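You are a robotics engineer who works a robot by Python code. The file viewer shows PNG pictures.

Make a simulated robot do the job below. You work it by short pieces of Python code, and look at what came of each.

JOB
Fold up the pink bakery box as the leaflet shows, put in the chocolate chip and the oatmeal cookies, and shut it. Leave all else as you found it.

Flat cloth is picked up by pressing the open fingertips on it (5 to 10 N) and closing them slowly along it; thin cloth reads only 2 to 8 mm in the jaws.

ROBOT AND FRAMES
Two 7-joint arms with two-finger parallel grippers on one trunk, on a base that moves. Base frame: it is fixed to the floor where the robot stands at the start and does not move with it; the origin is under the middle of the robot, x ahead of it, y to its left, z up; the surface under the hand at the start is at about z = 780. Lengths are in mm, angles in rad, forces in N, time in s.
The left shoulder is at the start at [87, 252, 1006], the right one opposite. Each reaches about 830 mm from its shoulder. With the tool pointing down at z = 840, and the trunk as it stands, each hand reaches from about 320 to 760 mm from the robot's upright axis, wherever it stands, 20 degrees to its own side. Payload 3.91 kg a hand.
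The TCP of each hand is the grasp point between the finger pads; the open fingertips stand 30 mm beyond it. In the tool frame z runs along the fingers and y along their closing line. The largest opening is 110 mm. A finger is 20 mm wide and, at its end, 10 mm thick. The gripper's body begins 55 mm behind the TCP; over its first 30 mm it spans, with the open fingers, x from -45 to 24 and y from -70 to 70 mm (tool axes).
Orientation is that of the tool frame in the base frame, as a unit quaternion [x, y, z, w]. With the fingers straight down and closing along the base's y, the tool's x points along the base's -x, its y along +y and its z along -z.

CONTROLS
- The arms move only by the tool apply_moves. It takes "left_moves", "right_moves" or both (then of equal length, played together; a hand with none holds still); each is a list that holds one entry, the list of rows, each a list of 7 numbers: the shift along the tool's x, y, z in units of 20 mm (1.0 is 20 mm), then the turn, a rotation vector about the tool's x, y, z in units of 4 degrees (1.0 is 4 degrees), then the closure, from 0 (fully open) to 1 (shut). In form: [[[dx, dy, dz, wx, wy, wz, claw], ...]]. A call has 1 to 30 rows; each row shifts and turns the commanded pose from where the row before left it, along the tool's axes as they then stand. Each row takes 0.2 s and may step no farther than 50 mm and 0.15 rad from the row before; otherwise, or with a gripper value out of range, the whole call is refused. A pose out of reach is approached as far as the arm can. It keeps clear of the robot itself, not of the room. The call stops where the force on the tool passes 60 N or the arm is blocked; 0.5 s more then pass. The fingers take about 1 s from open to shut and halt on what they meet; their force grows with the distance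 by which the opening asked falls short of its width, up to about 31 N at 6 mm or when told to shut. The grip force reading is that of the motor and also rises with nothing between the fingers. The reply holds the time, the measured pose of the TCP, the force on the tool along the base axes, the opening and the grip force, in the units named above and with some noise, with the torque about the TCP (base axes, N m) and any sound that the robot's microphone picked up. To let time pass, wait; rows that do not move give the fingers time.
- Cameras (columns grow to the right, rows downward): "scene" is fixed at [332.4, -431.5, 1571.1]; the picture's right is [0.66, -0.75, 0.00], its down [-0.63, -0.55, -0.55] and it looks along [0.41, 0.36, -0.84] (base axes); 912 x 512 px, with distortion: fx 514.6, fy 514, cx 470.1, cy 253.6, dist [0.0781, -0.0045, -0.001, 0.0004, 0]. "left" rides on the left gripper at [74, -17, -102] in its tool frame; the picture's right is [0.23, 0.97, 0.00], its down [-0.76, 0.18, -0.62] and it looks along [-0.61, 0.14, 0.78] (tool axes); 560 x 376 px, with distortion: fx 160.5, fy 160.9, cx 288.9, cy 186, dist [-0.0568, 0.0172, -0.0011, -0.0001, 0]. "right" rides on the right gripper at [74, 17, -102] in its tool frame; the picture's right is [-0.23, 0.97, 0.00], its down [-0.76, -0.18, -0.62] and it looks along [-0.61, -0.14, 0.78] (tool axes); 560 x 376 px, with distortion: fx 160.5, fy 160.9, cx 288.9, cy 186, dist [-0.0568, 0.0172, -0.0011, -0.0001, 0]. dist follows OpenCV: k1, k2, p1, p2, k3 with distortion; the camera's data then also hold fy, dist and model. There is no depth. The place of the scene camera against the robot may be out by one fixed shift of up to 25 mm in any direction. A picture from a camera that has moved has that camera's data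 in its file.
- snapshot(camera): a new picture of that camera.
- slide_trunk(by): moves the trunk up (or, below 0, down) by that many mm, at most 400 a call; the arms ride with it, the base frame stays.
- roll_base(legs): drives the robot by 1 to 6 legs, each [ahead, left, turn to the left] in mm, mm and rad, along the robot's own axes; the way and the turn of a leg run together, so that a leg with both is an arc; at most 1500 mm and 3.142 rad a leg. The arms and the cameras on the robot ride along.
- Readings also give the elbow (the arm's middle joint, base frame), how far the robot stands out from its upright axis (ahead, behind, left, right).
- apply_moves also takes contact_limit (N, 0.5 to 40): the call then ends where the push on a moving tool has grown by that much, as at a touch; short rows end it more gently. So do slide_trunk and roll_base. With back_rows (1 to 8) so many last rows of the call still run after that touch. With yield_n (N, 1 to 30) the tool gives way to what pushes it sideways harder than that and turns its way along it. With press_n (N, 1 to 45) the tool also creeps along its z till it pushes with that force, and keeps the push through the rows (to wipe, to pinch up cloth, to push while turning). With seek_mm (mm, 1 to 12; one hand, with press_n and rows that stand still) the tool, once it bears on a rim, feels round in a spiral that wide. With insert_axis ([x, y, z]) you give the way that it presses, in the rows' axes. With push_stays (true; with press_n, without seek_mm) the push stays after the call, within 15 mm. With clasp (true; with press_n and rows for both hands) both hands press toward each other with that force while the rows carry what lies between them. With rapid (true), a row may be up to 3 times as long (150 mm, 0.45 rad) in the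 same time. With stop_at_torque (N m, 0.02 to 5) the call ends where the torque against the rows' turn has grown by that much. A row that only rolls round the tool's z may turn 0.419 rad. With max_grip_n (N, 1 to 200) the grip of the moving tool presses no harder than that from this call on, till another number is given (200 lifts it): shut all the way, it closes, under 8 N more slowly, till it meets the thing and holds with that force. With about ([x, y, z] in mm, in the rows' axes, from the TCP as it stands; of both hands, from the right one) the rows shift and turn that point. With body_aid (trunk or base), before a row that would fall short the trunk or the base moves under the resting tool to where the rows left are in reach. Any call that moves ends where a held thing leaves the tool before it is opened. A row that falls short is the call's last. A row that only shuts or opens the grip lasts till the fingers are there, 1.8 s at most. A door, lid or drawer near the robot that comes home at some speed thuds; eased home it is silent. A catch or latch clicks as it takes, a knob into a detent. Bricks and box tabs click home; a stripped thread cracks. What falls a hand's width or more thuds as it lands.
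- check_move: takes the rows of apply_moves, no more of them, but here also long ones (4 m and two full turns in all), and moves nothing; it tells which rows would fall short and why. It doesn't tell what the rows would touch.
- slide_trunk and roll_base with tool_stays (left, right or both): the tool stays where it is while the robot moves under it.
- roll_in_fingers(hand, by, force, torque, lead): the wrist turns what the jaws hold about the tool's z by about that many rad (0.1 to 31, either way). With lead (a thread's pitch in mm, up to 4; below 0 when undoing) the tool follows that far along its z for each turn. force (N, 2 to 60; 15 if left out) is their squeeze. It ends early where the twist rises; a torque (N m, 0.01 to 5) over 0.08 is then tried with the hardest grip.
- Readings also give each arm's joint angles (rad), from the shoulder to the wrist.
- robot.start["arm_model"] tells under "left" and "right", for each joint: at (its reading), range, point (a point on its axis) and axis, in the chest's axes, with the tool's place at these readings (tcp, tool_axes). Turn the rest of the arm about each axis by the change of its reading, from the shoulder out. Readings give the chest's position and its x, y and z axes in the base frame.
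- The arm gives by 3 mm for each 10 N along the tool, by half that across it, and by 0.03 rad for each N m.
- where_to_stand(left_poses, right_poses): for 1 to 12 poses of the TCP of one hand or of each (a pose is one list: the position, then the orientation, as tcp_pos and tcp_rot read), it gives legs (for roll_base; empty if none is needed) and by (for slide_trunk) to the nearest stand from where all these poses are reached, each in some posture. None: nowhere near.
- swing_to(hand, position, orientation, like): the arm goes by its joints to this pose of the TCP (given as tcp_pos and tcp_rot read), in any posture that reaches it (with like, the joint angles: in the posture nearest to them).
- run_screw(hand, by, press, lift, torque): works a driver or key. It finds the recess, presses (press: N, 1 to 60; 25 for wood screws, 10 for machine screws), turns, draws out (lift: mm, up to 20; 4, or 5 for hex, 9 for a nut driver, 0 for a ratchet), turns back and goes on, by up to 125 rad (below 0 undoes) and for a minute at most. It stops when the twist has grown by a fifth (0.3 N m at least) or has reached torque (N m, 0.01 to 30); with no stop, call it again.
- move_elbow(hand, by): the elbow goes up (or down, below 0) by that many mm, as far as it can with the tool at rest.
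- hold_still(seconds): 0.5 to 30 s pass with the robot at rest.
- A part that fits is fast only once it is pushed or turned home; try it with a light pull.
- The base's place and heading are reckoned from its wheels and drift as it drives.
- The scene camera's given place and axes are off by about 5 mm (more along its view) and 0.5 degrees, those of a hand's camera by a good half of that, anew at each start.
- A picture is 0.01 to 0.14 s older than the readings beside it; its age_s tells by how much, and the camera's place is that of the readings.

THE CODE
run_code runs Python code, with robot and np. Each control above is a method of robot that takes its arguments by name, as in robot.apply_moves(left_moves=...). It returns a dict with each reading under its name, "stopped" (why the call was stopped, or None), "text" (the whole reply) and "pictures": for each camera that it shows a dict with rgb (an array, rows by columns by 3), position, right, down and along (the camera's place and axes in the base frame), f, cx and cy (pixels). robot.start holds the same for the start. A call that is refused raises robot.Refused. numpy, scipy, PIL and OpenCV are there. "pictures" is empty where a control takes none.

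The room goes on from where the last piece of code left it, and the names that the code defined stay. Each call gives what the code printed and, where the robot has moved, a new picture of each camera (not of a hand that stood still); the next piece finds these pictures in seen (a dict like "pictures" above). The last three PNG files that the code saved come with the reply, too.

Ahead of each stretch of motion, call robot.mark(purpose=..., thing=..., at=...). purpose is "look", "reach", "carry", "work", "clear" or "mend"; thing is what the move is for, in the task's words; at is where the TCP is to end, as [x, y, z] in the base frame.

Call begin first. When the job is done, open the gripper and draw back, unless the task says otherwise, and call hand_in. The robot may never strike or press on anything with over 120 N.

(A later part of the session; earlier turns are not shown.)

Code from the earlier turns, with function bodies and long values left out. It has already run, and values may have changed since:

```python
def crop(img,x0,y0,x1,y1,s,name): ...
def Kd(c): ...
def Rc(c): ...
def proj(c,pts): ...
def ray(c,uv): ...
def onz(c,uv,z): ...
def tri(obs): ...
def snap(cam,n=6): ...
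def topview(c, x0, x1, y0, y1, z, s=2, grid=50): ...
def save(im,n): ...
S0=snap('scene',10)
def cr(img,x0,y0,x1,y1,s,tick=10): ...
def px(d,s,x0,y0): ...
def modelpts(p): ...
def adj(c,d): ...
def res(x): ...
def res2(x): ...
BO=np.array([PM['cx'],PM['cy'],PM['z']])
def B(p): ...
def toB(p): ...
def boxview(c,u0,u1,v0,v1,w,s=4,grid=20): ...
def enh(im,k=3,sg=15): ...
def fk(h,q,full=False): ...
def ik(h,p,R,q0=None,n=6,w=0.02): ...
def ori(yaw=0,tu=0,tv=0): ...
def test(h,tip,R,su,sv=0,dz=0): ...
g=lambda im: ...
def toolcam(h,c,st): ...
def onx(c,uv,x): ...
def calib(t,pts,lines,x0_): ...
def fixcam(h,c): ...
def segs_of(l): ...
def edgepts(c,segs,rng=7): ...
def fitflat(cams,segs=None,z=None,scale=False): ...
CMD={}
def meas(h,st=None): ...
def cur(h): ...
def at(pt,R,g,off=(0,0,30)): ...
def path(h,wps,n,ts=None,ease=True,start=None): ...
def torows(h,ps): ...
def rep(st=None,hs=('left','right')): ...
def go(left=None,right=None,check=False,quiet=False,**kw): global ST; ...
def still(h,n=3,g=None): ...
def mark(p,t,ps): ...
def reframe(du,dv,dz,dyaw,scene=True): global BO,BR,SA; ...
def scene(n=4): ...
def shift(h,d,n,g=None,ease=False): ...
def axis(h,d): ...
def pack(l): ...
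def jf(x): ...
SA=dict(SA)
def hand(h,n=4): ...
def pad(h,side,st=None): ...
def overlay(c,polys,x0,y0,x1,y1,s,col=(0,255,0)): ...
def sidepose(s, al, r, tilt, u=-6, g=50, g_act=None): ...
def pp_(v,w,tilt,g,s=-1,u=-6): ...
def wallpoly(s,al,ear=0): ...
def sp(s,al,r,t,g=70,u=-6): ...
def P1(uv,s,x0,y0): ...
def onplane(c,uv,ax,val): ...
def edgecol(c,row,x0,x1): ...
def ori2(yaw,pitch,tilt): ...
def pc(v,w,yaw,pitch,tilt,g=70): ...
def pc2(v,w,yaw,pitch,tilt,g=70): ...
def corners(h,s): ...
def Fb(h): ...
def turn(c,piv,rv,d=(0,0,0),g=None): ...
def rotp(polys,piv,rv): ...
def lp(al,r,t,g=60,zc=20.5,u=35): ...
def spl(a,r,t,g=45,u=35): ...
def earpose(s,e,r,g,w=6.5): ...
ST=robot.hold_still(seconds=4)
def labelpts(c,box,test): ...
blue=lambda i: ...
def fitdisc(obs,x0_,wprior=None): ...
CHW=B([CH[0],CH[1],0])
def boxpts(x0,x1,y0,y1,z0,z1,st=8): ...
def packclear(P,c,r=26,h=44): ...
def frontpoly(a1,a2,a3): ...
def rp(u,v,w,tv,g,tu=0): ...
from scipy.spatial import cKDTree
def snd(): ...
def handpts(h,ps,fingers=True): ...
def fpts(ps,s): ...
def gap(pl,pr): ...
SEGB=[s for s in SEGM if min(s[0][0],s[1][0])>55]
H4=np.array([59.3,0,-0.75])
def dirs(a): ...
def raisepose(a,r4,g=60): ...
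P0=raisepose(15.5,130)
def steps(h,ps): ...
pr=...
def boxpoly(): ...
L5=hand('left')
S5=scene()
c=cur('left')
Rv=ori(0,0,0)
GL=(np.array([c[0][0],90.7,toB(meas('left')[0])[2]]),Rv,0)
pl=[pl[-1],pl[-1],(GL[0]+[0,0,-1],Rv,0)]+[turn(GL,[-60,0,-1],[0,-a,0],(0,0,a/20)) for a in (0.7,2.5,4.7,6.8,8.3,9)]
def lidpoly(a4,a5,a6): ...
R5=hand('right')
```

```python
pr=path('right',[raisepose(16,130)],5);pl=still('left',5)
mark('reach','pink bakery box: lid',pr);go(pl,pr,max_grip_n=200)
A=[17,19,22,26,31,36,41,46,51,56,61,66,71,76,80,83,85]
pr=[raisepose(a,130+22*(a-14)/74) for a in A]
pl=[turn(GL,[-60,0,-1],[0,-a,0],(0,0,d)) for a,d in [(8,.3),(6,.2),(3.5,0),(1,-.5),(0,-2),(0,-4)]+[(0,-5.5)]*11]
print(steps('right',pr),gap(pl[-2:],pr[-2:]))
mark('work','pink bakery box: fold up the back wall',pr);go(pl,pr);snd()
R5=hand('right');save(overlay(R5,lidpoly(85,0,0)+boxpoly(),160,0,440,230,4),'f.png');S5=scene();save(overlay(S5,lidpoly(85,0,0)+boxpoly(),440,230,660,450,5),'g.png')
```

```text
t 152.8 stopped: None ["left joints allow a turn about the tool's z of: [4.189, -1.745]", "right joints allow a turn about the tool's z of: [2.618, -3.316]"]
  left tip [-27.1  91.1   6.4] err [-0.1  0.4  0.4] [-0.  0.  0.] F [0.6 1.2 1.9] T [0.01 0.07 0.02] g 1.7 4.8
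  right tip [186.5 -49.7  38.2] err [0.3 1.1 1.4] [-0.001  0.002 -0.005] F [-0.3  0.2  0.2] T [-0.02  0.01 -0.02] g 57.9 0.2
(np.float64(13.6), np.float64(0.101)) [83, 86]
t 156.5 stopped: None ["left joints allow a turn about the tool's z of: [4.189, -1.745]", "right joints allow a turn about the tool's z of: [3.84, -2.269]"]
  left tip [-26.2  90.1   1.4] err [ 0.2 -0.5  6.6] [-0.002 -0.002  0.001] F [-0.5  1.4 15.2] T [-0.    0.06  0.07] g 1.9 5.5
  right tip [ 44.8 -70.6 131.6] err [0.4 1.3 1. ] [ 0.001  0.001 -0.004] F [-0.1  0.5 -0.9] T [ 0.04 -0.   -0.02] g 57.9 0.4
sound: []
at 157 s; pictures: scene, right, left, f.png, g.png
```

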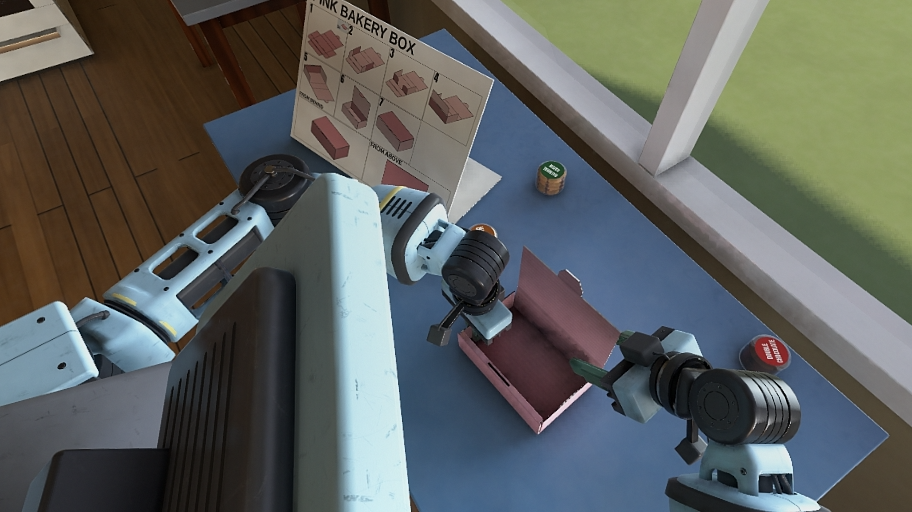

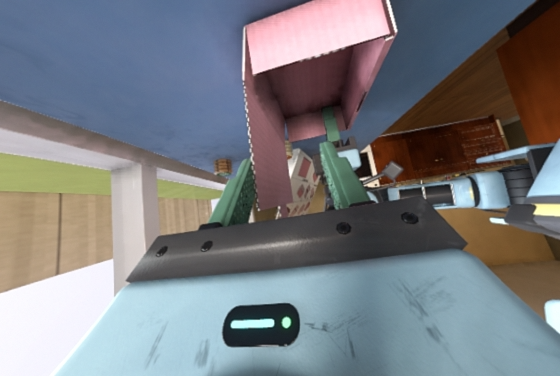

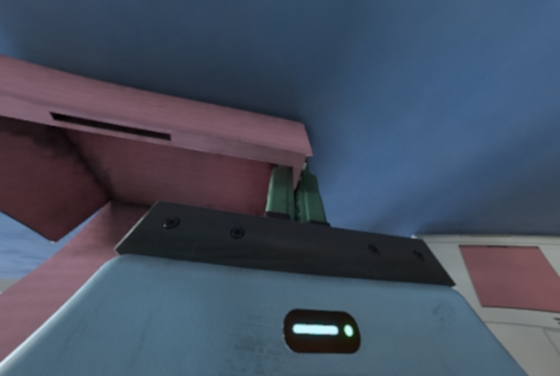

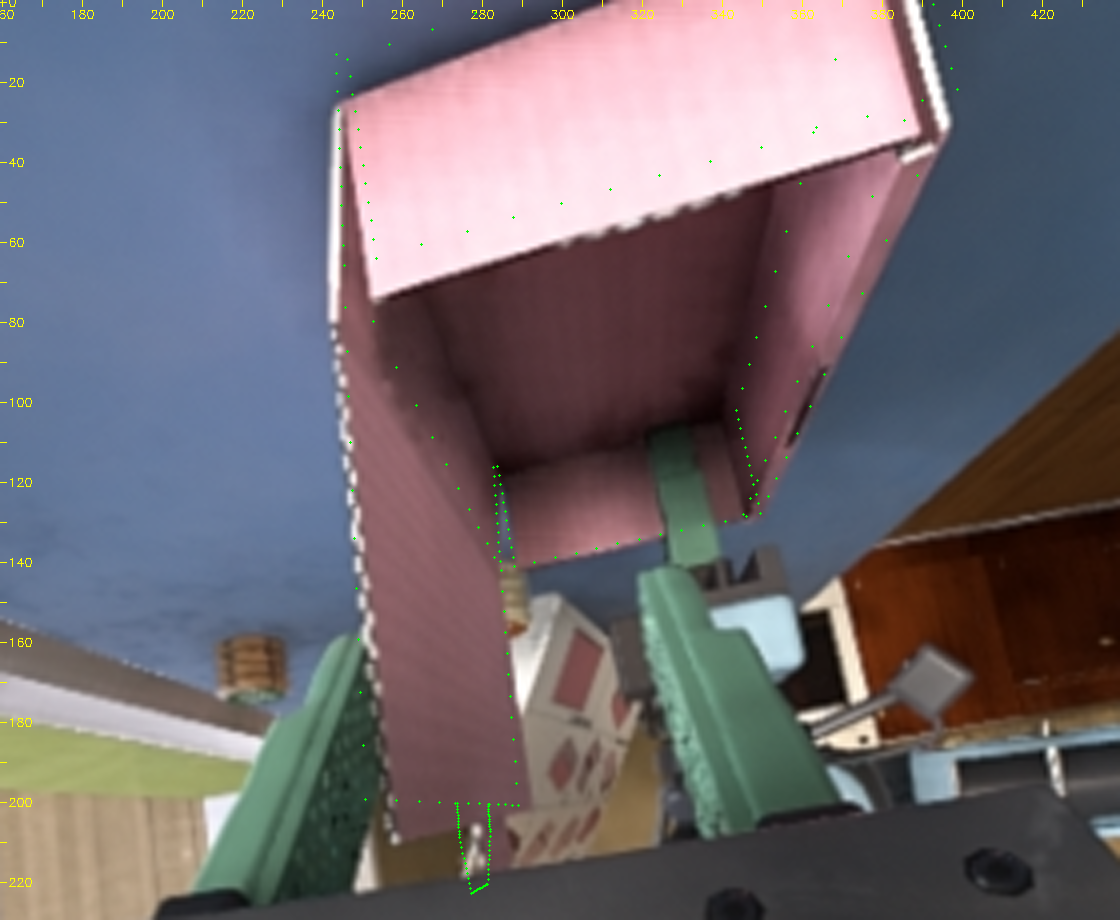

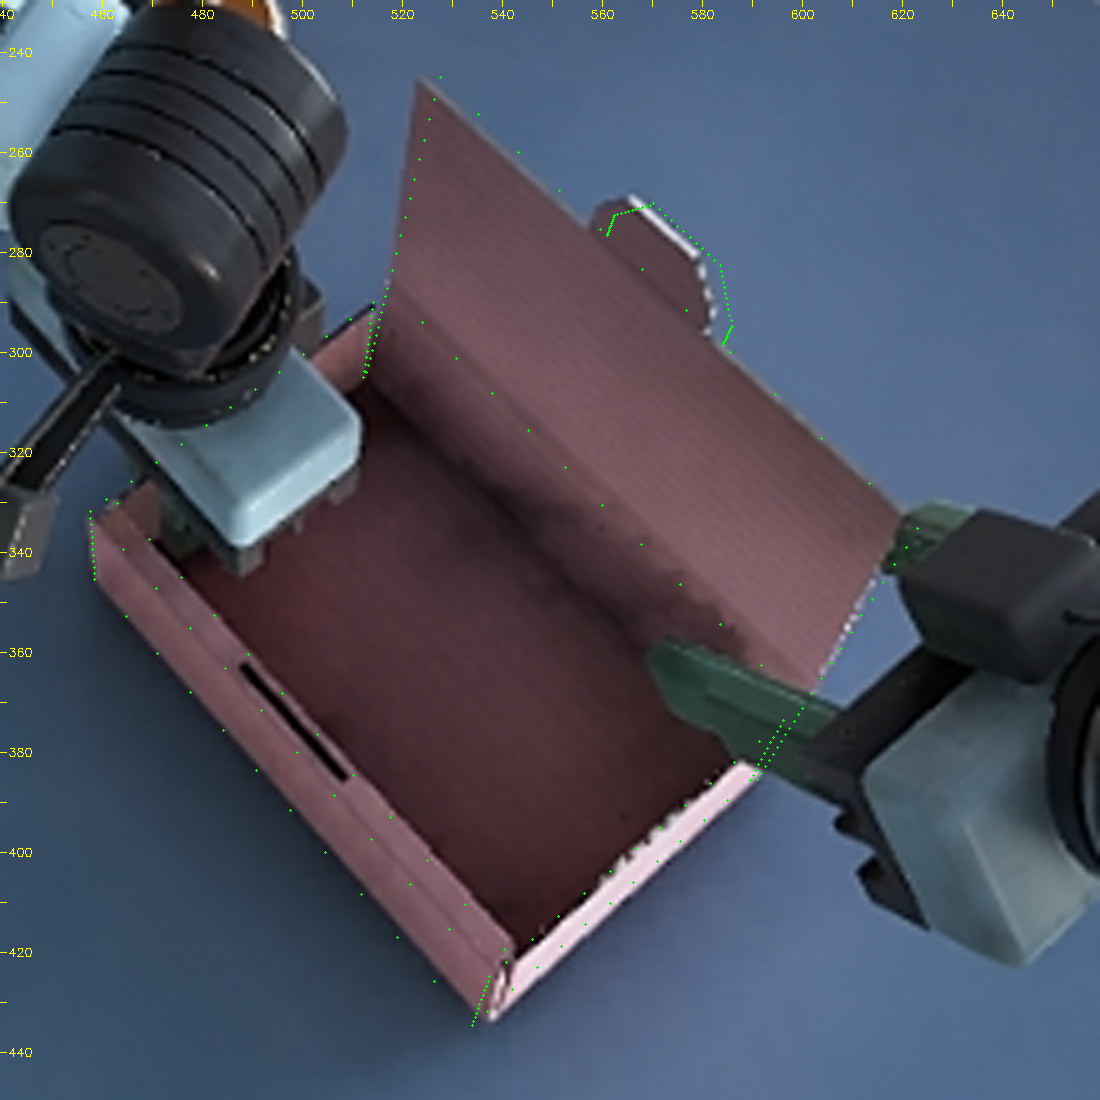

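```python
print(onplane(R5,[P1((375,300),4,160,0)],1,-86),onplane(R5,[P1((340,105),4,160,0)],1,-91),onplane(R5,[P1((397,840),4,160,0)],1,-81))
for a,b in (((397,840),(905,515)),((375,300),(742,762)),((945,128),(492,965))):
    p,e=tri([(R5,P1(a,4,160,0)),(S5,P1(b,5,440,230))]);print(toB(p),e)
print(corners('right',-1))
RO=R5
def lidframe(a4,a5):
    d,n=dirs(a4+a5);return H4+54.2*dirs(a4)[0],np.array([d,[0,1,0],n]).T
def grippose(a4,a5,r5=80,g=0,vt=-70):
    o,F=lidframe(a4,a5);Fu=lidframe(90,0)[1]
    return at(o+F@[r5,vt,0],F@Fu.T@ori(90,0,45),g)
seq=[(85,0),(70,18),(55,38),(40,58),(25,78),(12,98),(3,116),(0,130)]
ps=[grippose(*x) for x in seq]
print(gap([cur('left')]*len(ps),ps),[round(handpts('right',x)[:,2].min()) for x in ps]);go(right=ps,check=True)
TL=cKDTree(handpts('left',cur('left')))
for x in seq:
    P=np.vstack([np.linspace(a,b,30) for l in lidpoly(*x,0) for a,b in zip(l[:-1],l[1:])]);print(x,round(TL.query(P)[0].min()),end='; ')
```

```text
[[ 59.58213222 -86.          59.10369281]] [[ 59.94477407 -91.          12.95205575]] [[ 72.48375908 -81.         175.20765943]]
[ 69.95747497 -87.906682   175.25148946] [np.float64(0.02374121426652778), np.float64(0.02374121426635318)]
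[ 48.53669531 -90.2185866   57.74905471] [np.float64(11.15441384702198), np.float64(11.154413847021758)]
[-58.42998841 -88.41907856  58.02834408] [np.float64(0.6817076803230202), np.float64(0.6817076803230183)]
[array([ 73.7, -77.3, 125. ]), array([ 73.8, -64.1, 138.2])]
[94, 99, 101, 103, 103, 100, 95, 92] [125, 123, 116, 105, 91, 76, 61, 42]
every row is in reach
(85, 0) 32; (70, 18) 43; (55, 38) 47; (40, 58) 48; (25, 78) 45; (12, 98) 36; (3, 116) 26; (0, 130) 9;
at 157 s; pictures: scene
```

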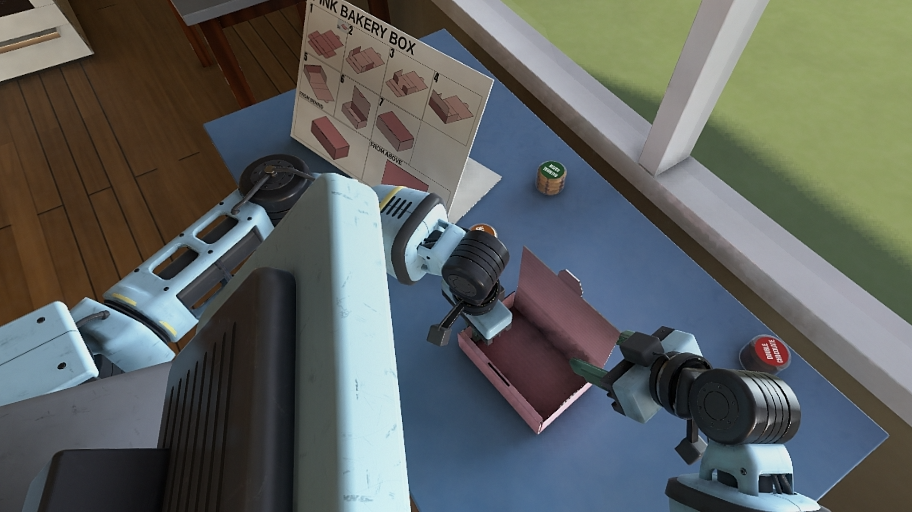

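```python
def rolled(ps,a): return turn(ps,[0,90,0],[-a,0,0])
g0=rolled(grippose(85,0),2.5);g0=(g0[0]+[0,-2,0],g0[1],0)
pr=path('right',[g0],6,ease=False)+[g0]*2
mark('reach','pink bakery box: grip the lid',pr);go(right=pr)
if 0.6<ST['right_gripper_width']<3:
    n=22;s=np.arange(1,n+1)/n;s=.35*s+.65*(1-np.cos(np.pi*s))/2
    a4=np.interp(s,[0,.2,.5,.8,1],[85,68,34,9,3]);tot=np.interp(s,[0,.2,.5,.8,1],[85,87,99,118,133]);ro=np.interp(s,[0,.25,1],[1,0,0])
    pr=[]
    for a,t,r_ in zip(a4,tot,ro):
        x=rolled(grippose(a,t-a),2.5*r_);pr.append((x[0]+[0,-1-r_,0],x[1],0))
    print(steps('right',pr))
    mark('work','pink bakery box: crease the lid',pr);go(right=pr);snd()
    R5=hand('right');S5=scene();W=lidpoly(3,130,0)+boxpoly();save(overlay(R5,W,160,0,440,230,4),'f.png');save(overlay(S5,W,440,230,660,450,5),'g.png')
```

```text
t 158.2 stopped: None ["right joints allow a turn about the tool's z of: [3.84, -2.269]"]
  left tip [-26.2  90.    1.4] err [ 0.2 -0.5  6.6] [-0.008 -0.003 -0.001] F [-1.3  3.  14.3] T [-0.27  0.03  0.01] g 1.9 5.0
  right tip [ 70.4 -67.1 141.3] err [-0.6 -1.1  1.5] [0.003 0.002 0.002] F [ 0.6 -0.6 -0.2] T [-0.11 -0.02  0.04] g 1.4 30.7
(np.float64(8.1), np.float64(0.069))
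t 162.9 stopped: None ["right joints allow a turn about the tool's z of: [4.538, -2.269]"]
  left tip [-26.2  90.    1.4] err [ 0.2 -0.7  6.6] [0.    0.    0.001] F [-0.6  1.8 14.2] T [-0.02  0.07  0.08] g 2.2 5.0
  right tip [ 58.2 -69.7  63.2] err [-0.6  1.2  2.6] [ 0.004  0.004 -0.002] F [-1.  -3.1  1.1] T [-0.    0.01  0.3 ] g 1.4 30.9
sound: []
at 163 s; pictures: scene, right, f.png, g.png
```

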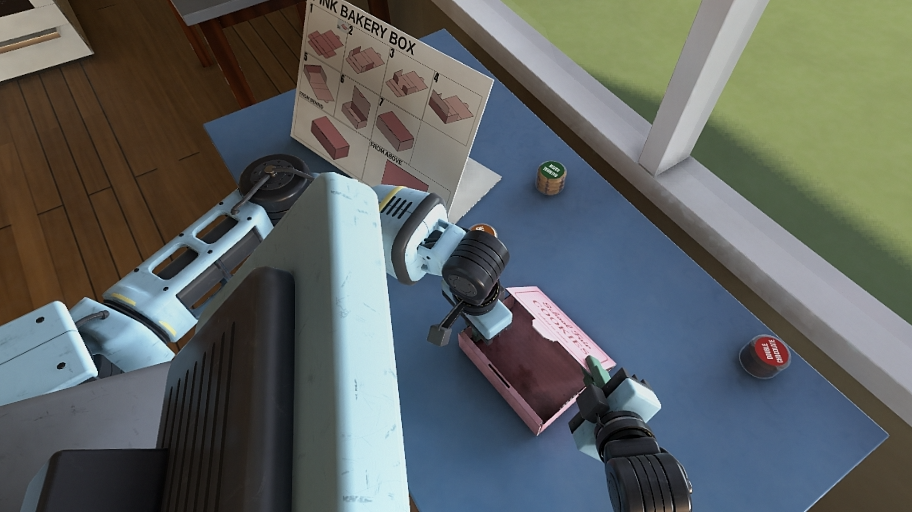

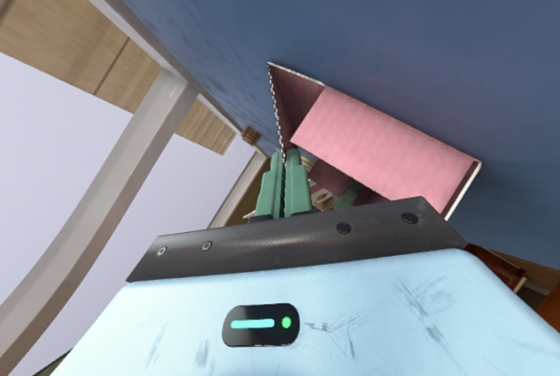

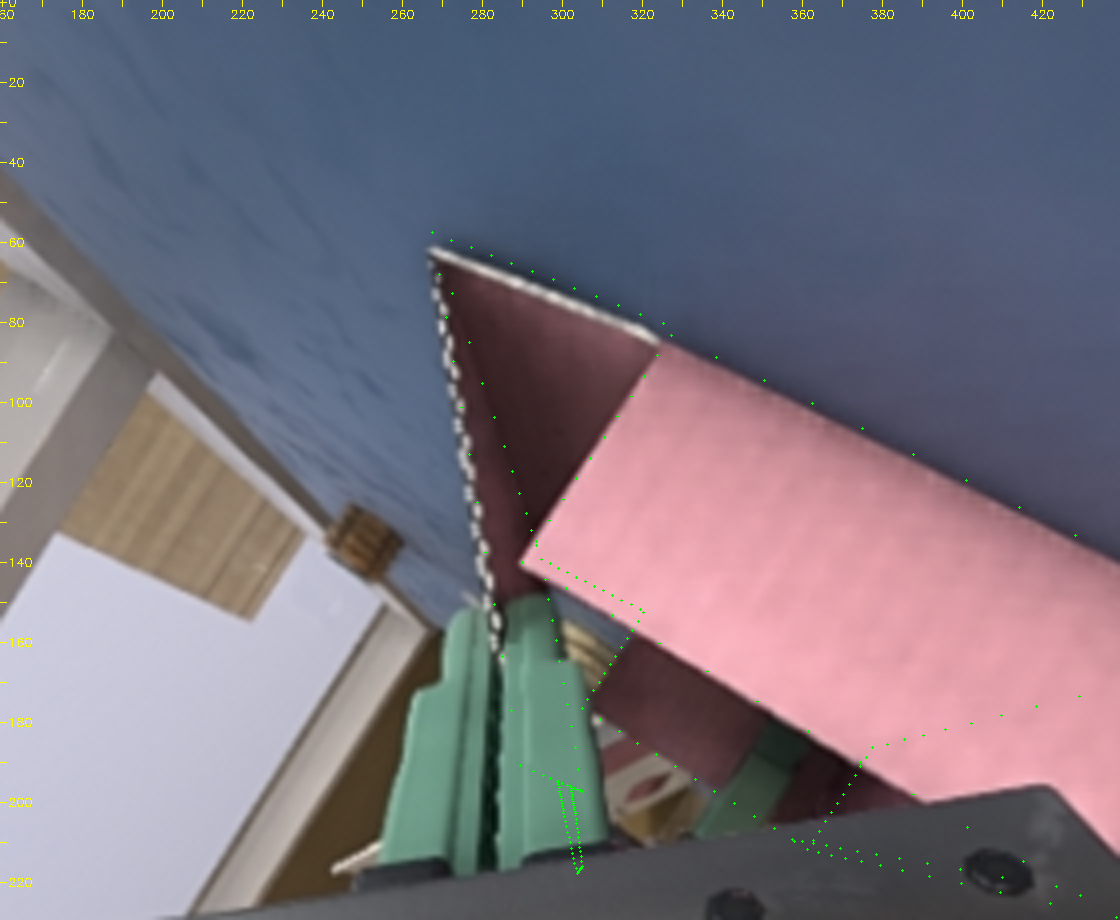

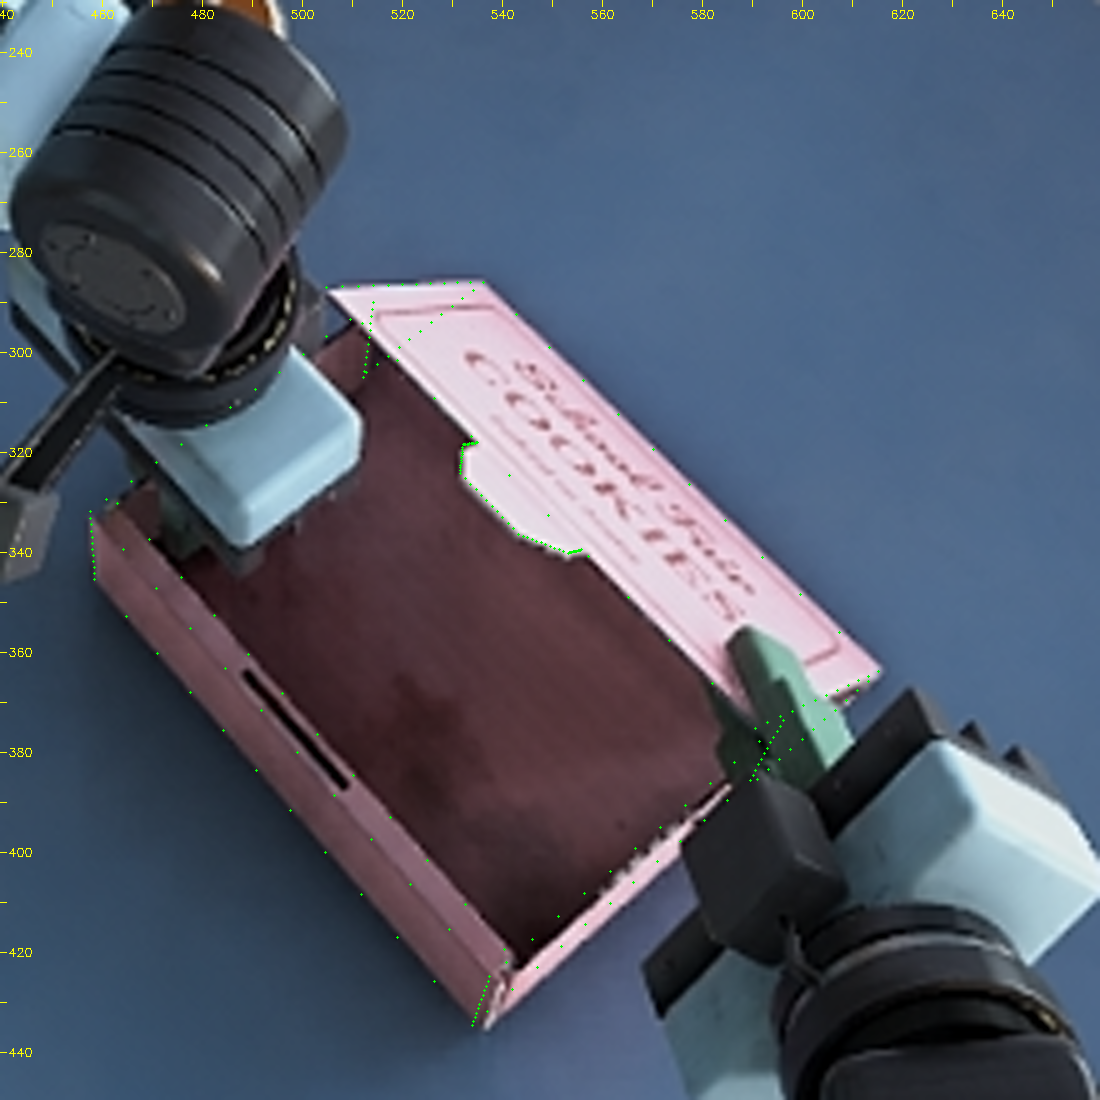

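```python
TU=15;RT=ori(0,TU,-3)
def tabpose(h6,phi,r,corner,extra=0):
    d,n=dirs(phi);return at(h6+r*d-(0.75+extra)*n,RT,0,(10 if corner=='F' else -10,0,30))
o,F=lidframe(14,77);H6=o+114*F[:,0]
c=(toB(meas('left')[0]),cur('left')[1],0)
pl=[(c[0]+[0,0,-3],c[1],6),(c[0]+[0,0,1],c[1],16),(c[0]+[0,0,6],c[1],22)]
t0=tabpose(H6,91,20,'F',9)
pl+=path('left',[at([-24,91,66],ori(0,2,0),20),at([30,72,142],ori(0,9,-3),0),at([108,52,152],ori(0,13,-3),0),(t0[0]+[2,24,0],RT,0),t0],21,start=pl[-1],ts=[5,11,16,18.5,21])
s=np.arange(1,11)/10;s=.35*s+.65*(1-np.cos(np.pi*s))/2
pr=still('right',9)+[(lambda x:(x[0]+[0,-1,-1.5*k],x[1],0))(grippose(3+11*k,130-53*k)) for k in s];pr+=[pr[-1]]*5
AA=[(3,130)]*9+[(3+11*k,130-53*k) for k in s]+[(14,77)]*5
def lidpts(*x):
    o,F=lidframe(*x[:2]);G=boxpts(0,114,-91,91,0,0,5)@F.T+o
    return np.vstack([G]+[np.linspace(a,b,30) for l in lidpoly(*x) for a,b in zip(l[:-1],l[1:])])
d=[round(cKDTree(handpts('left',a)).query(lidpts(*x,0))[0].min()) for a,x in zip(pl,AA)];print(d,gap(pl,pr),steps('left',pl),steps('right',pr))
pt=[tabpose(H6,*x) for x in [(100,20,'F'),(118,21,'F'),(140,23,'F'),(162,27,'F'),(182,13,'R',1),(195,16,'R'),(210,18.5,'R'),(222,20,'R')]]
go(left=pl[1::2]+pt,right=pr[1::2]+[pr[-1]]*8,check=True)
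```

```text
[5, 6, 5, 6, 6, 11, 19, 31, 44, 51, 47, 45, 44, 42, 35, 30, 27, 22, 11, 10, 10, 9, 9, 8] [92, 93, 95, 97, 99, 103, 108, 114, 120, 121, 121, 122, 122, 121, 116, 111, 105, 97, 84, 72, 63, 56, 51, 47] (np.float64(24.0), np.float64(0.03)) (np.float64(10.4), np.float64(0.099))
every row is in reach
at 163 s; pictures: scene
```

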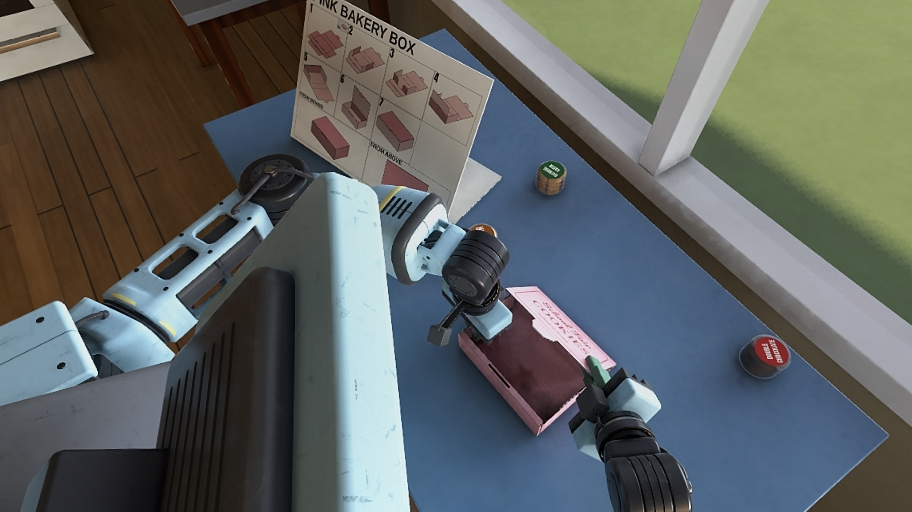

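```python
mark('reach','pink bakery box: tab of the lid',pl);go(pl,pr);snd()
L5=hand('left');R5=hand('right');S5=scene();W=lidpoly(14,77,0)+boxpoly();save(np.hstack([overlay(L5,W,180,40,400,230,4),overlay(R5,W,220,40,440,230,4)]),'f.png');save(overlay(S5,W,440,230,660,450,5),'g.png')
```

```text
t 168.2 stopped: None ["left joints allow a turn about the tool's z of: [3.84, -2.094]", "right joints allow a turn about the tool's z of: [4.014, -1.92]"]
  left tip [129.    0.  146.5] err [ 0.1 -0.1 -2.6] [ 0.001  0.003 -0.003] F [-0.6 -0.4  0.2] T [-0.01 -0.    0.  ] g 0.0 23.3
  right tip [111.2 -71.9  92.5] err [ 0.7 -0.9  1.6] [0.001 0.003 0.   ] F [ 0.  -0.6  0.1] T [-0.    0.01 -0.02] g 1.4 31.0
sound: []
at 168 s; pictures: scene, right, left, f.png, g.png
```

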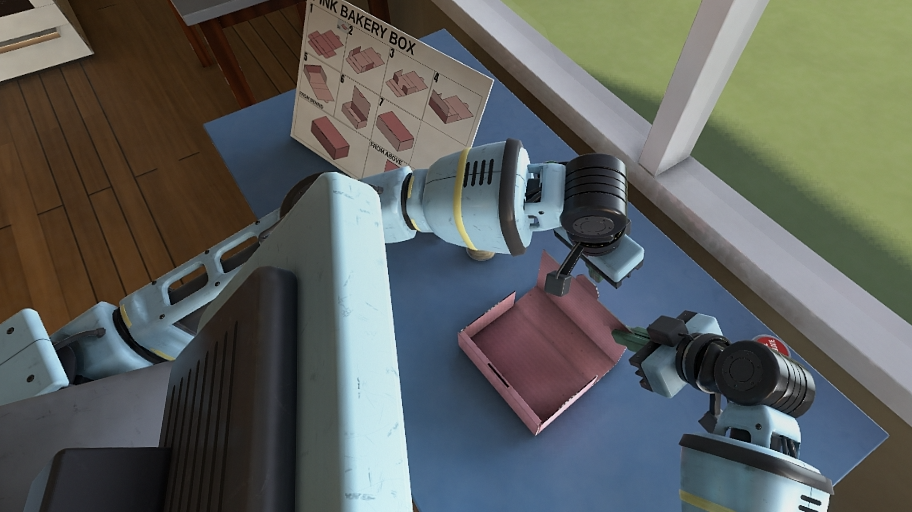

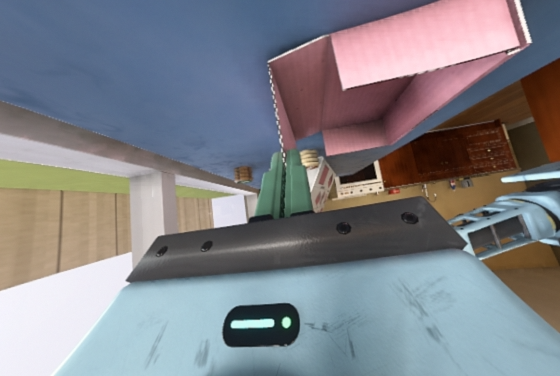

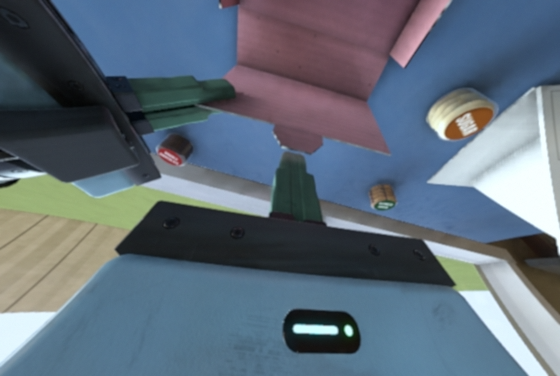

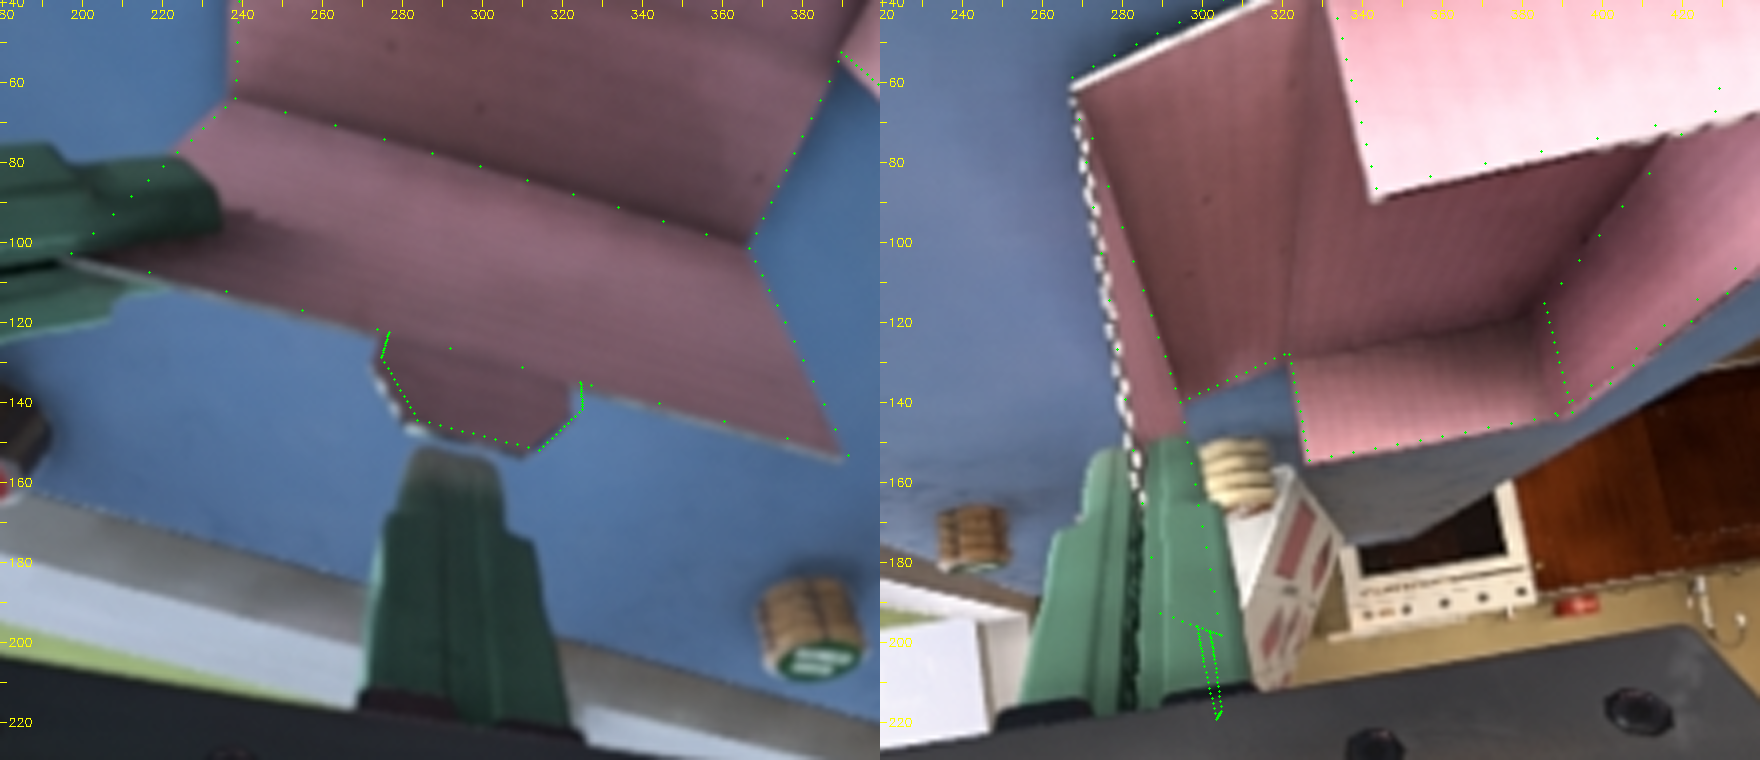

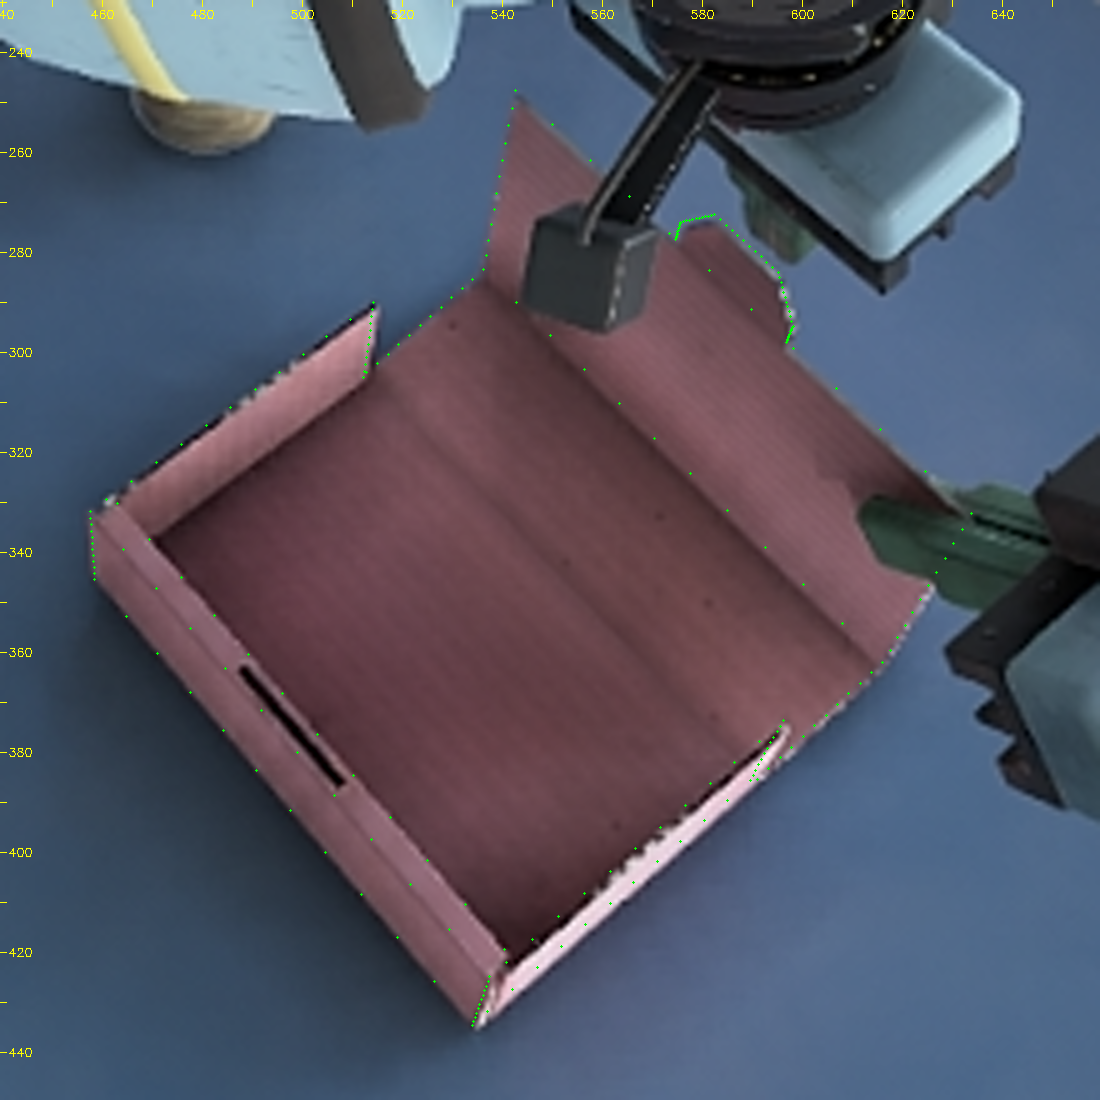

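```python
LO=L5;RO2=R5;SO=S5
CMD['left']=meas('left');H6b=H6+[1,-1.5,0]
pt=[tabpose(H6b,*x) for x in [(98,19,'F'),(116,21,'F'),(139,23,'F'),(162,27,'F'),(182,13,'R',1),(195,16,'R'),(208,18,'R'),(220,19,'R'),(226,19,'R')]]
mark('work','pink bakery box: fold the tab of the lid',pt);go(left=pt)
L5=hand('left');R5=hand('right');S5=scene();W=lidpoly(14,77,135);save(np.hstack([overlay(L5,W,240,110,340,210,7),overlay(S5,W,540,250,640,350,7)]),'f.png')
```

```text
t 170.4 stopped: None ["left joints allow a turn about the tool's z of: [4.014, -1.92]"]
  left tip [ 88.2  -2.3 110.6] err [ 0.8 -0.8  0. ] [ 0.001  0.001 -0.005] F [-0.2 -0.5  0.4] T [ 0.01 -0.02  0.02] g 0.0 23.4
  right tip [111.4 -71.7  92.3] err [ 0.9 -0.8  1.4] [0.001 0.003 0.   ] F [1.  0.1 0.4] T [-0.12  0.03 -0.06] g 1.4 30.8
at 170 s; pictures: scene, left, f.png
```

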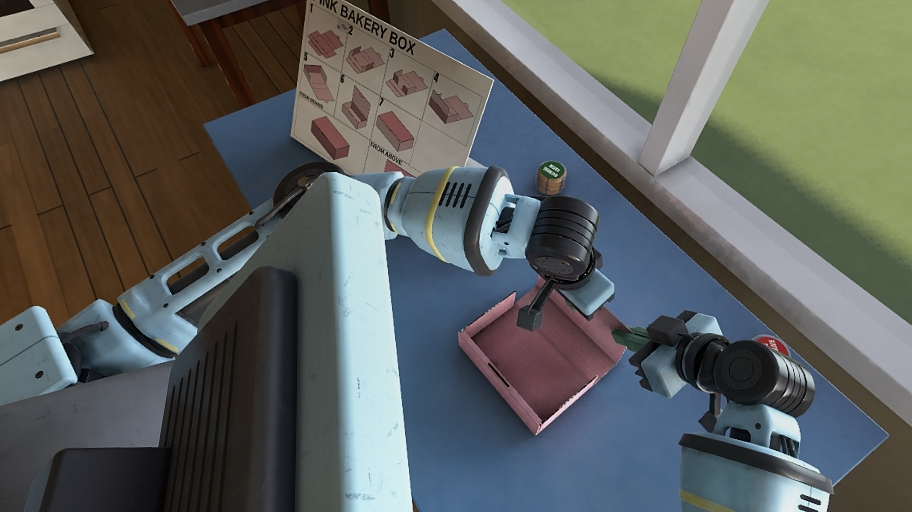

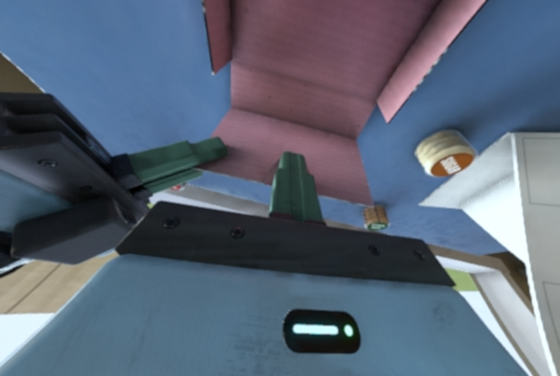

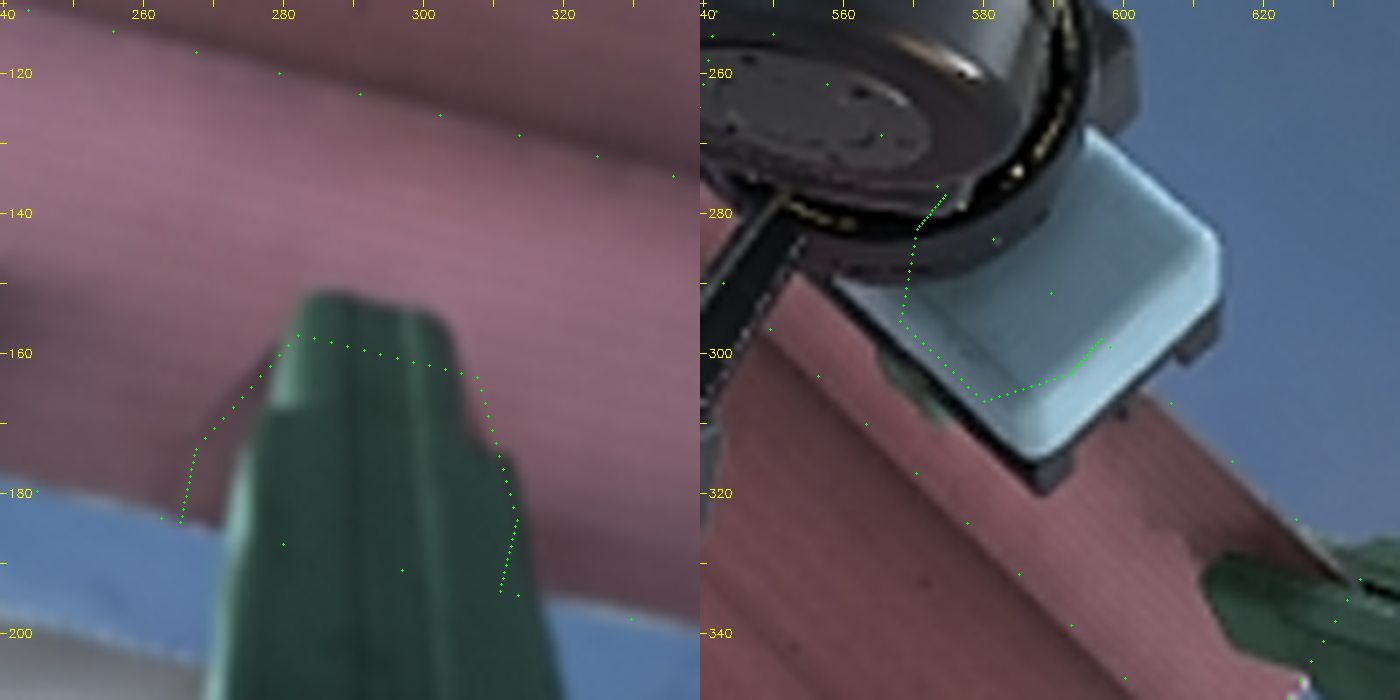

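```python
pt=[tabpose(H6b,a,19,'R') for a in (230,234,238,241,244,247,249)];pt+=[pt[-1]]*2
mark('work','pink bakery box: crease the tab of the lid',pt);go(left=pt,contact_limit=3)
L5=hand('left');W=lidpoly(14,77,150);save(enh(overlay(L5,W,240,130,340,210,9),2.5),'f.png')
green=lambda i:(i[...,1]>i[...,0]+14)&(i[...,1]>i[...,2]+8)
a=cr(LO['rgb'],360,175,405,220,14);b=cr(SO['rgb'],529,155,574,200,14);c_=cr(RO2['rgb'],222,152,267,197,14)
save(np.hstack([a,b,c_]),'g.png')
```

```text
t 172.4 stopped: None ["left joints allow a turn about the tool's z of: [4.014, -1.92]"]
  left tip [ 95.2  -1.1 107.1] err [1.5 0.5 0.9] [ 0.001  0.001 -0.003] F [-0.2  0.3  0.3] T [ 0.02  0.01 -0.02] g 0.0 23.5
  right tip [111.6 -71.8  92.2] err [ 1.1 -0.8  1.3] [-0.     0.002 -0.003] F [0.4 0.3 1.2] T [-0.06 -0.01 -0.05] g 1.4 31.0
at 172 s; pictures: scene, left, f.png, g.png
```

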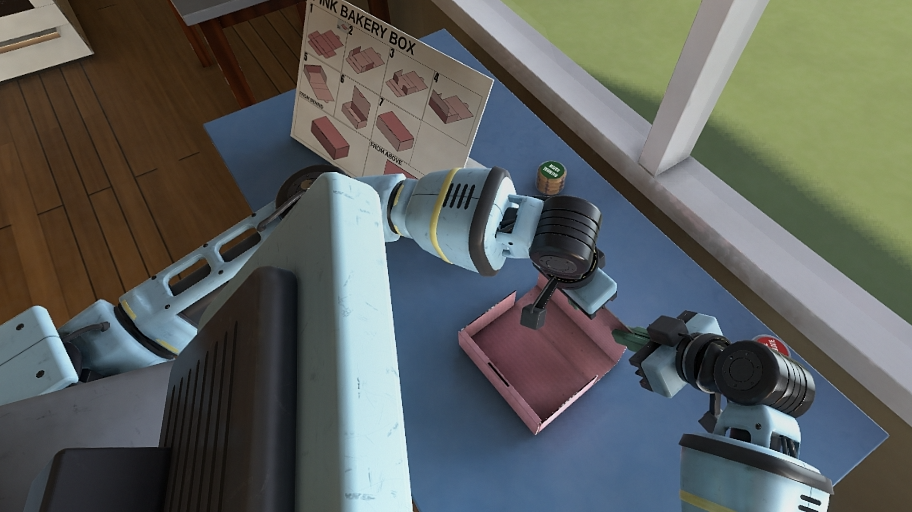

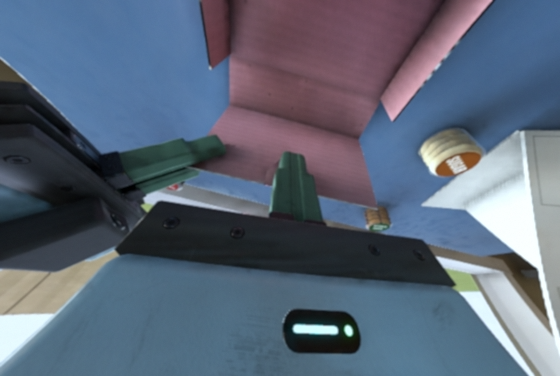

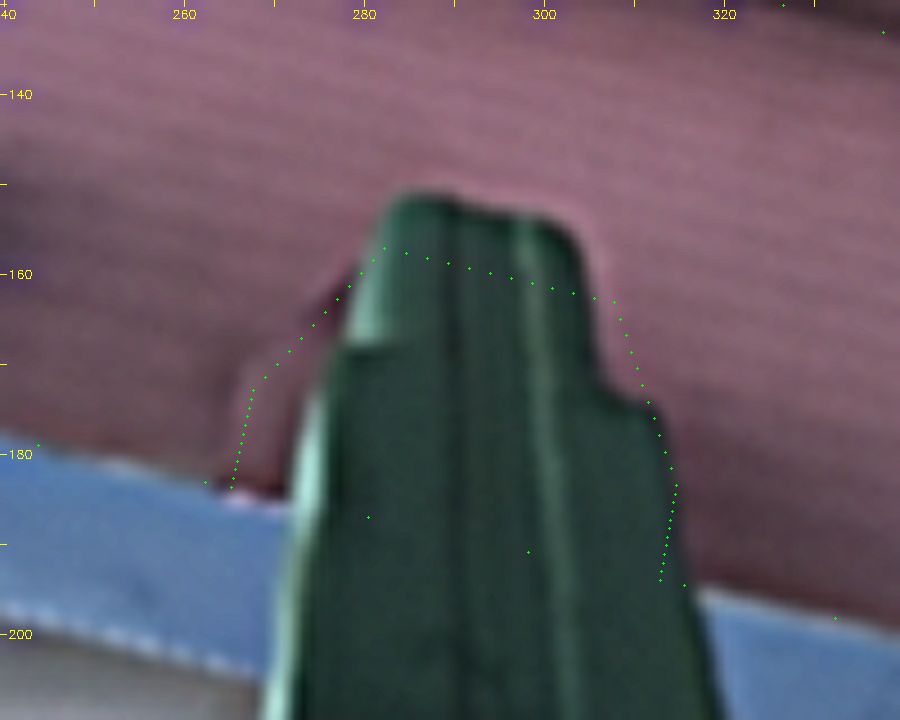

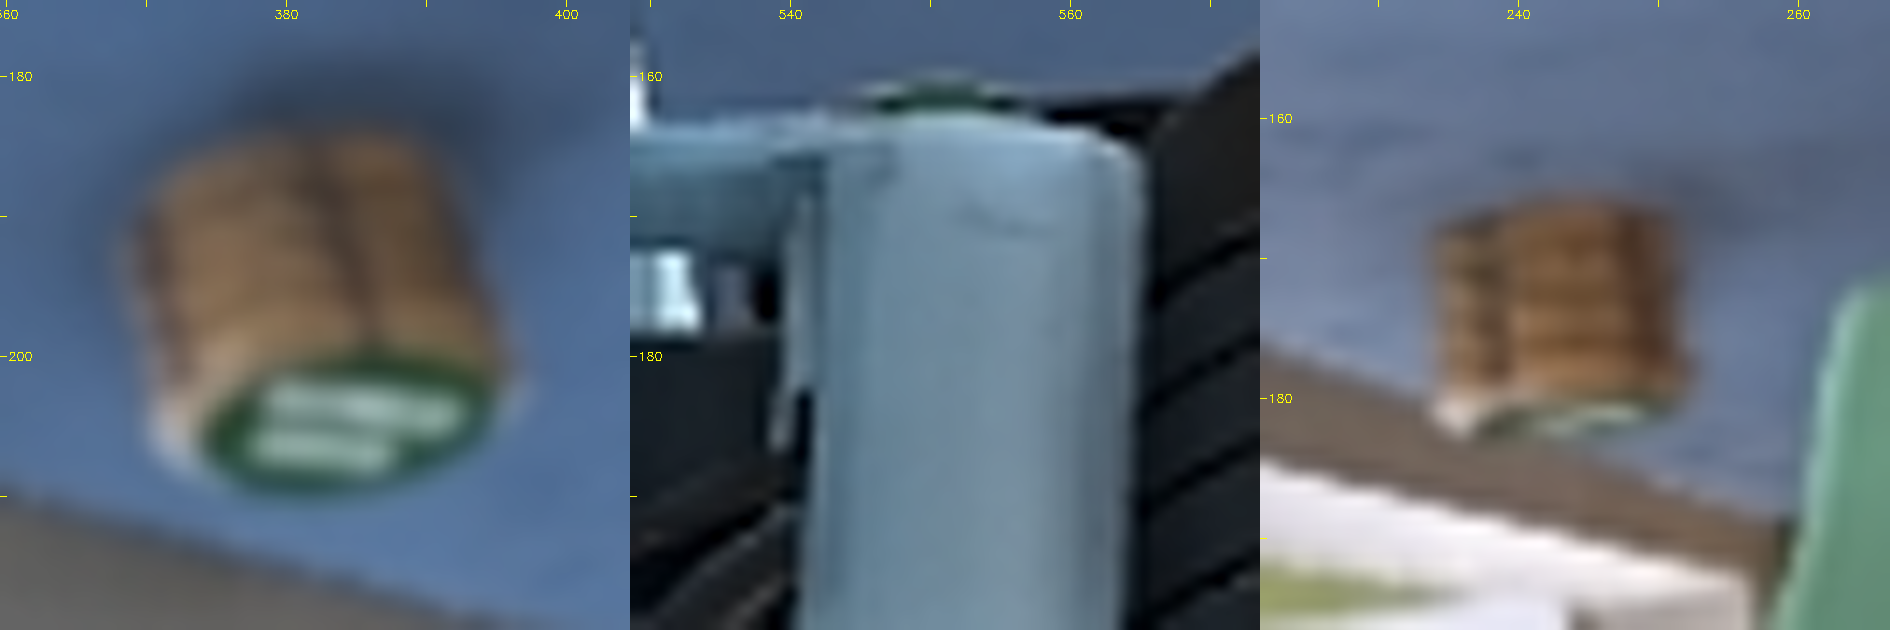

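```python
ST=robot.hold_still(seconds=3.5)
Sx=dict(SA);Sx['rgb']=S0['rgb']
k=labelpts(Sx,(530,155,575,190),green);print(fitdisc([(Sx,k)],[300,245,43,22],(43,.01)))
p,e=tri([(LO,P1((350,420),14,360,175)),(RO2,P1((305,417),14,222,152))]);print(toB(p),e)
print(onplane(LO,[P1((350,420),14,360,175)],2,43))
print('sugar',onplane(LO,[(470,123)],2,43),onplane(Sx,[(482,235)],2,43))
print('foot',onplane(LO,[(428,182),(535,87)],2,0),onplane(Sx,[(501,177),(441,237),(290,135)],2,-1))
Sc=scene();print(onplane(Sx,[(493,79)],2,255),onplane(Sx,[(493,79)],2,270))
print(toB(ST['left_elbow']),toB(ST['chest position']),ST['left_joint angles'],toB(CHW))
save(cr(RO['rgb'],270,130,400,230,8),'f.png')
```

```text
[293.  247.1  43.   21.3] 0.28 [16]
[293.0412896  247.10233403  43.00000016  21.30778539]
[295.95941754 249.83740542  41.59431808] [np.float64(0.5335066337933672), np.float64(0.5335066337934911)]
[[293.37335462 247.73712787  43.        ]]
sugar [[ 89.16618941 218.80135262  43.        ]] [[ 90.81648248 212.89769897  43.        ]]
foot [[233.58032858 327.18752188   0.        ]
 [ 47.64766705 285.1645653    0.        ]] [[232.00444056 322.59878744  -1.        ]
 [ 48.61597717 281.40697409  -1.        ]
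 [-40.44506986 695.25419102  -1.        ]]
[[197.61256138 318.90473548 255.        ]] [[185.02236399 304.70576601 270.        ]]
[-142.90689712  255.19553459  264.48545962] [-488.63129434   -5.73422832  235.48545962] [2.299, 0.098, -1.436, 1.133, 1.412, -1.567, 1.012] [-203.43591191 -240.54941913    0.        ]
at 176 s; pictures: scene, f.png
```

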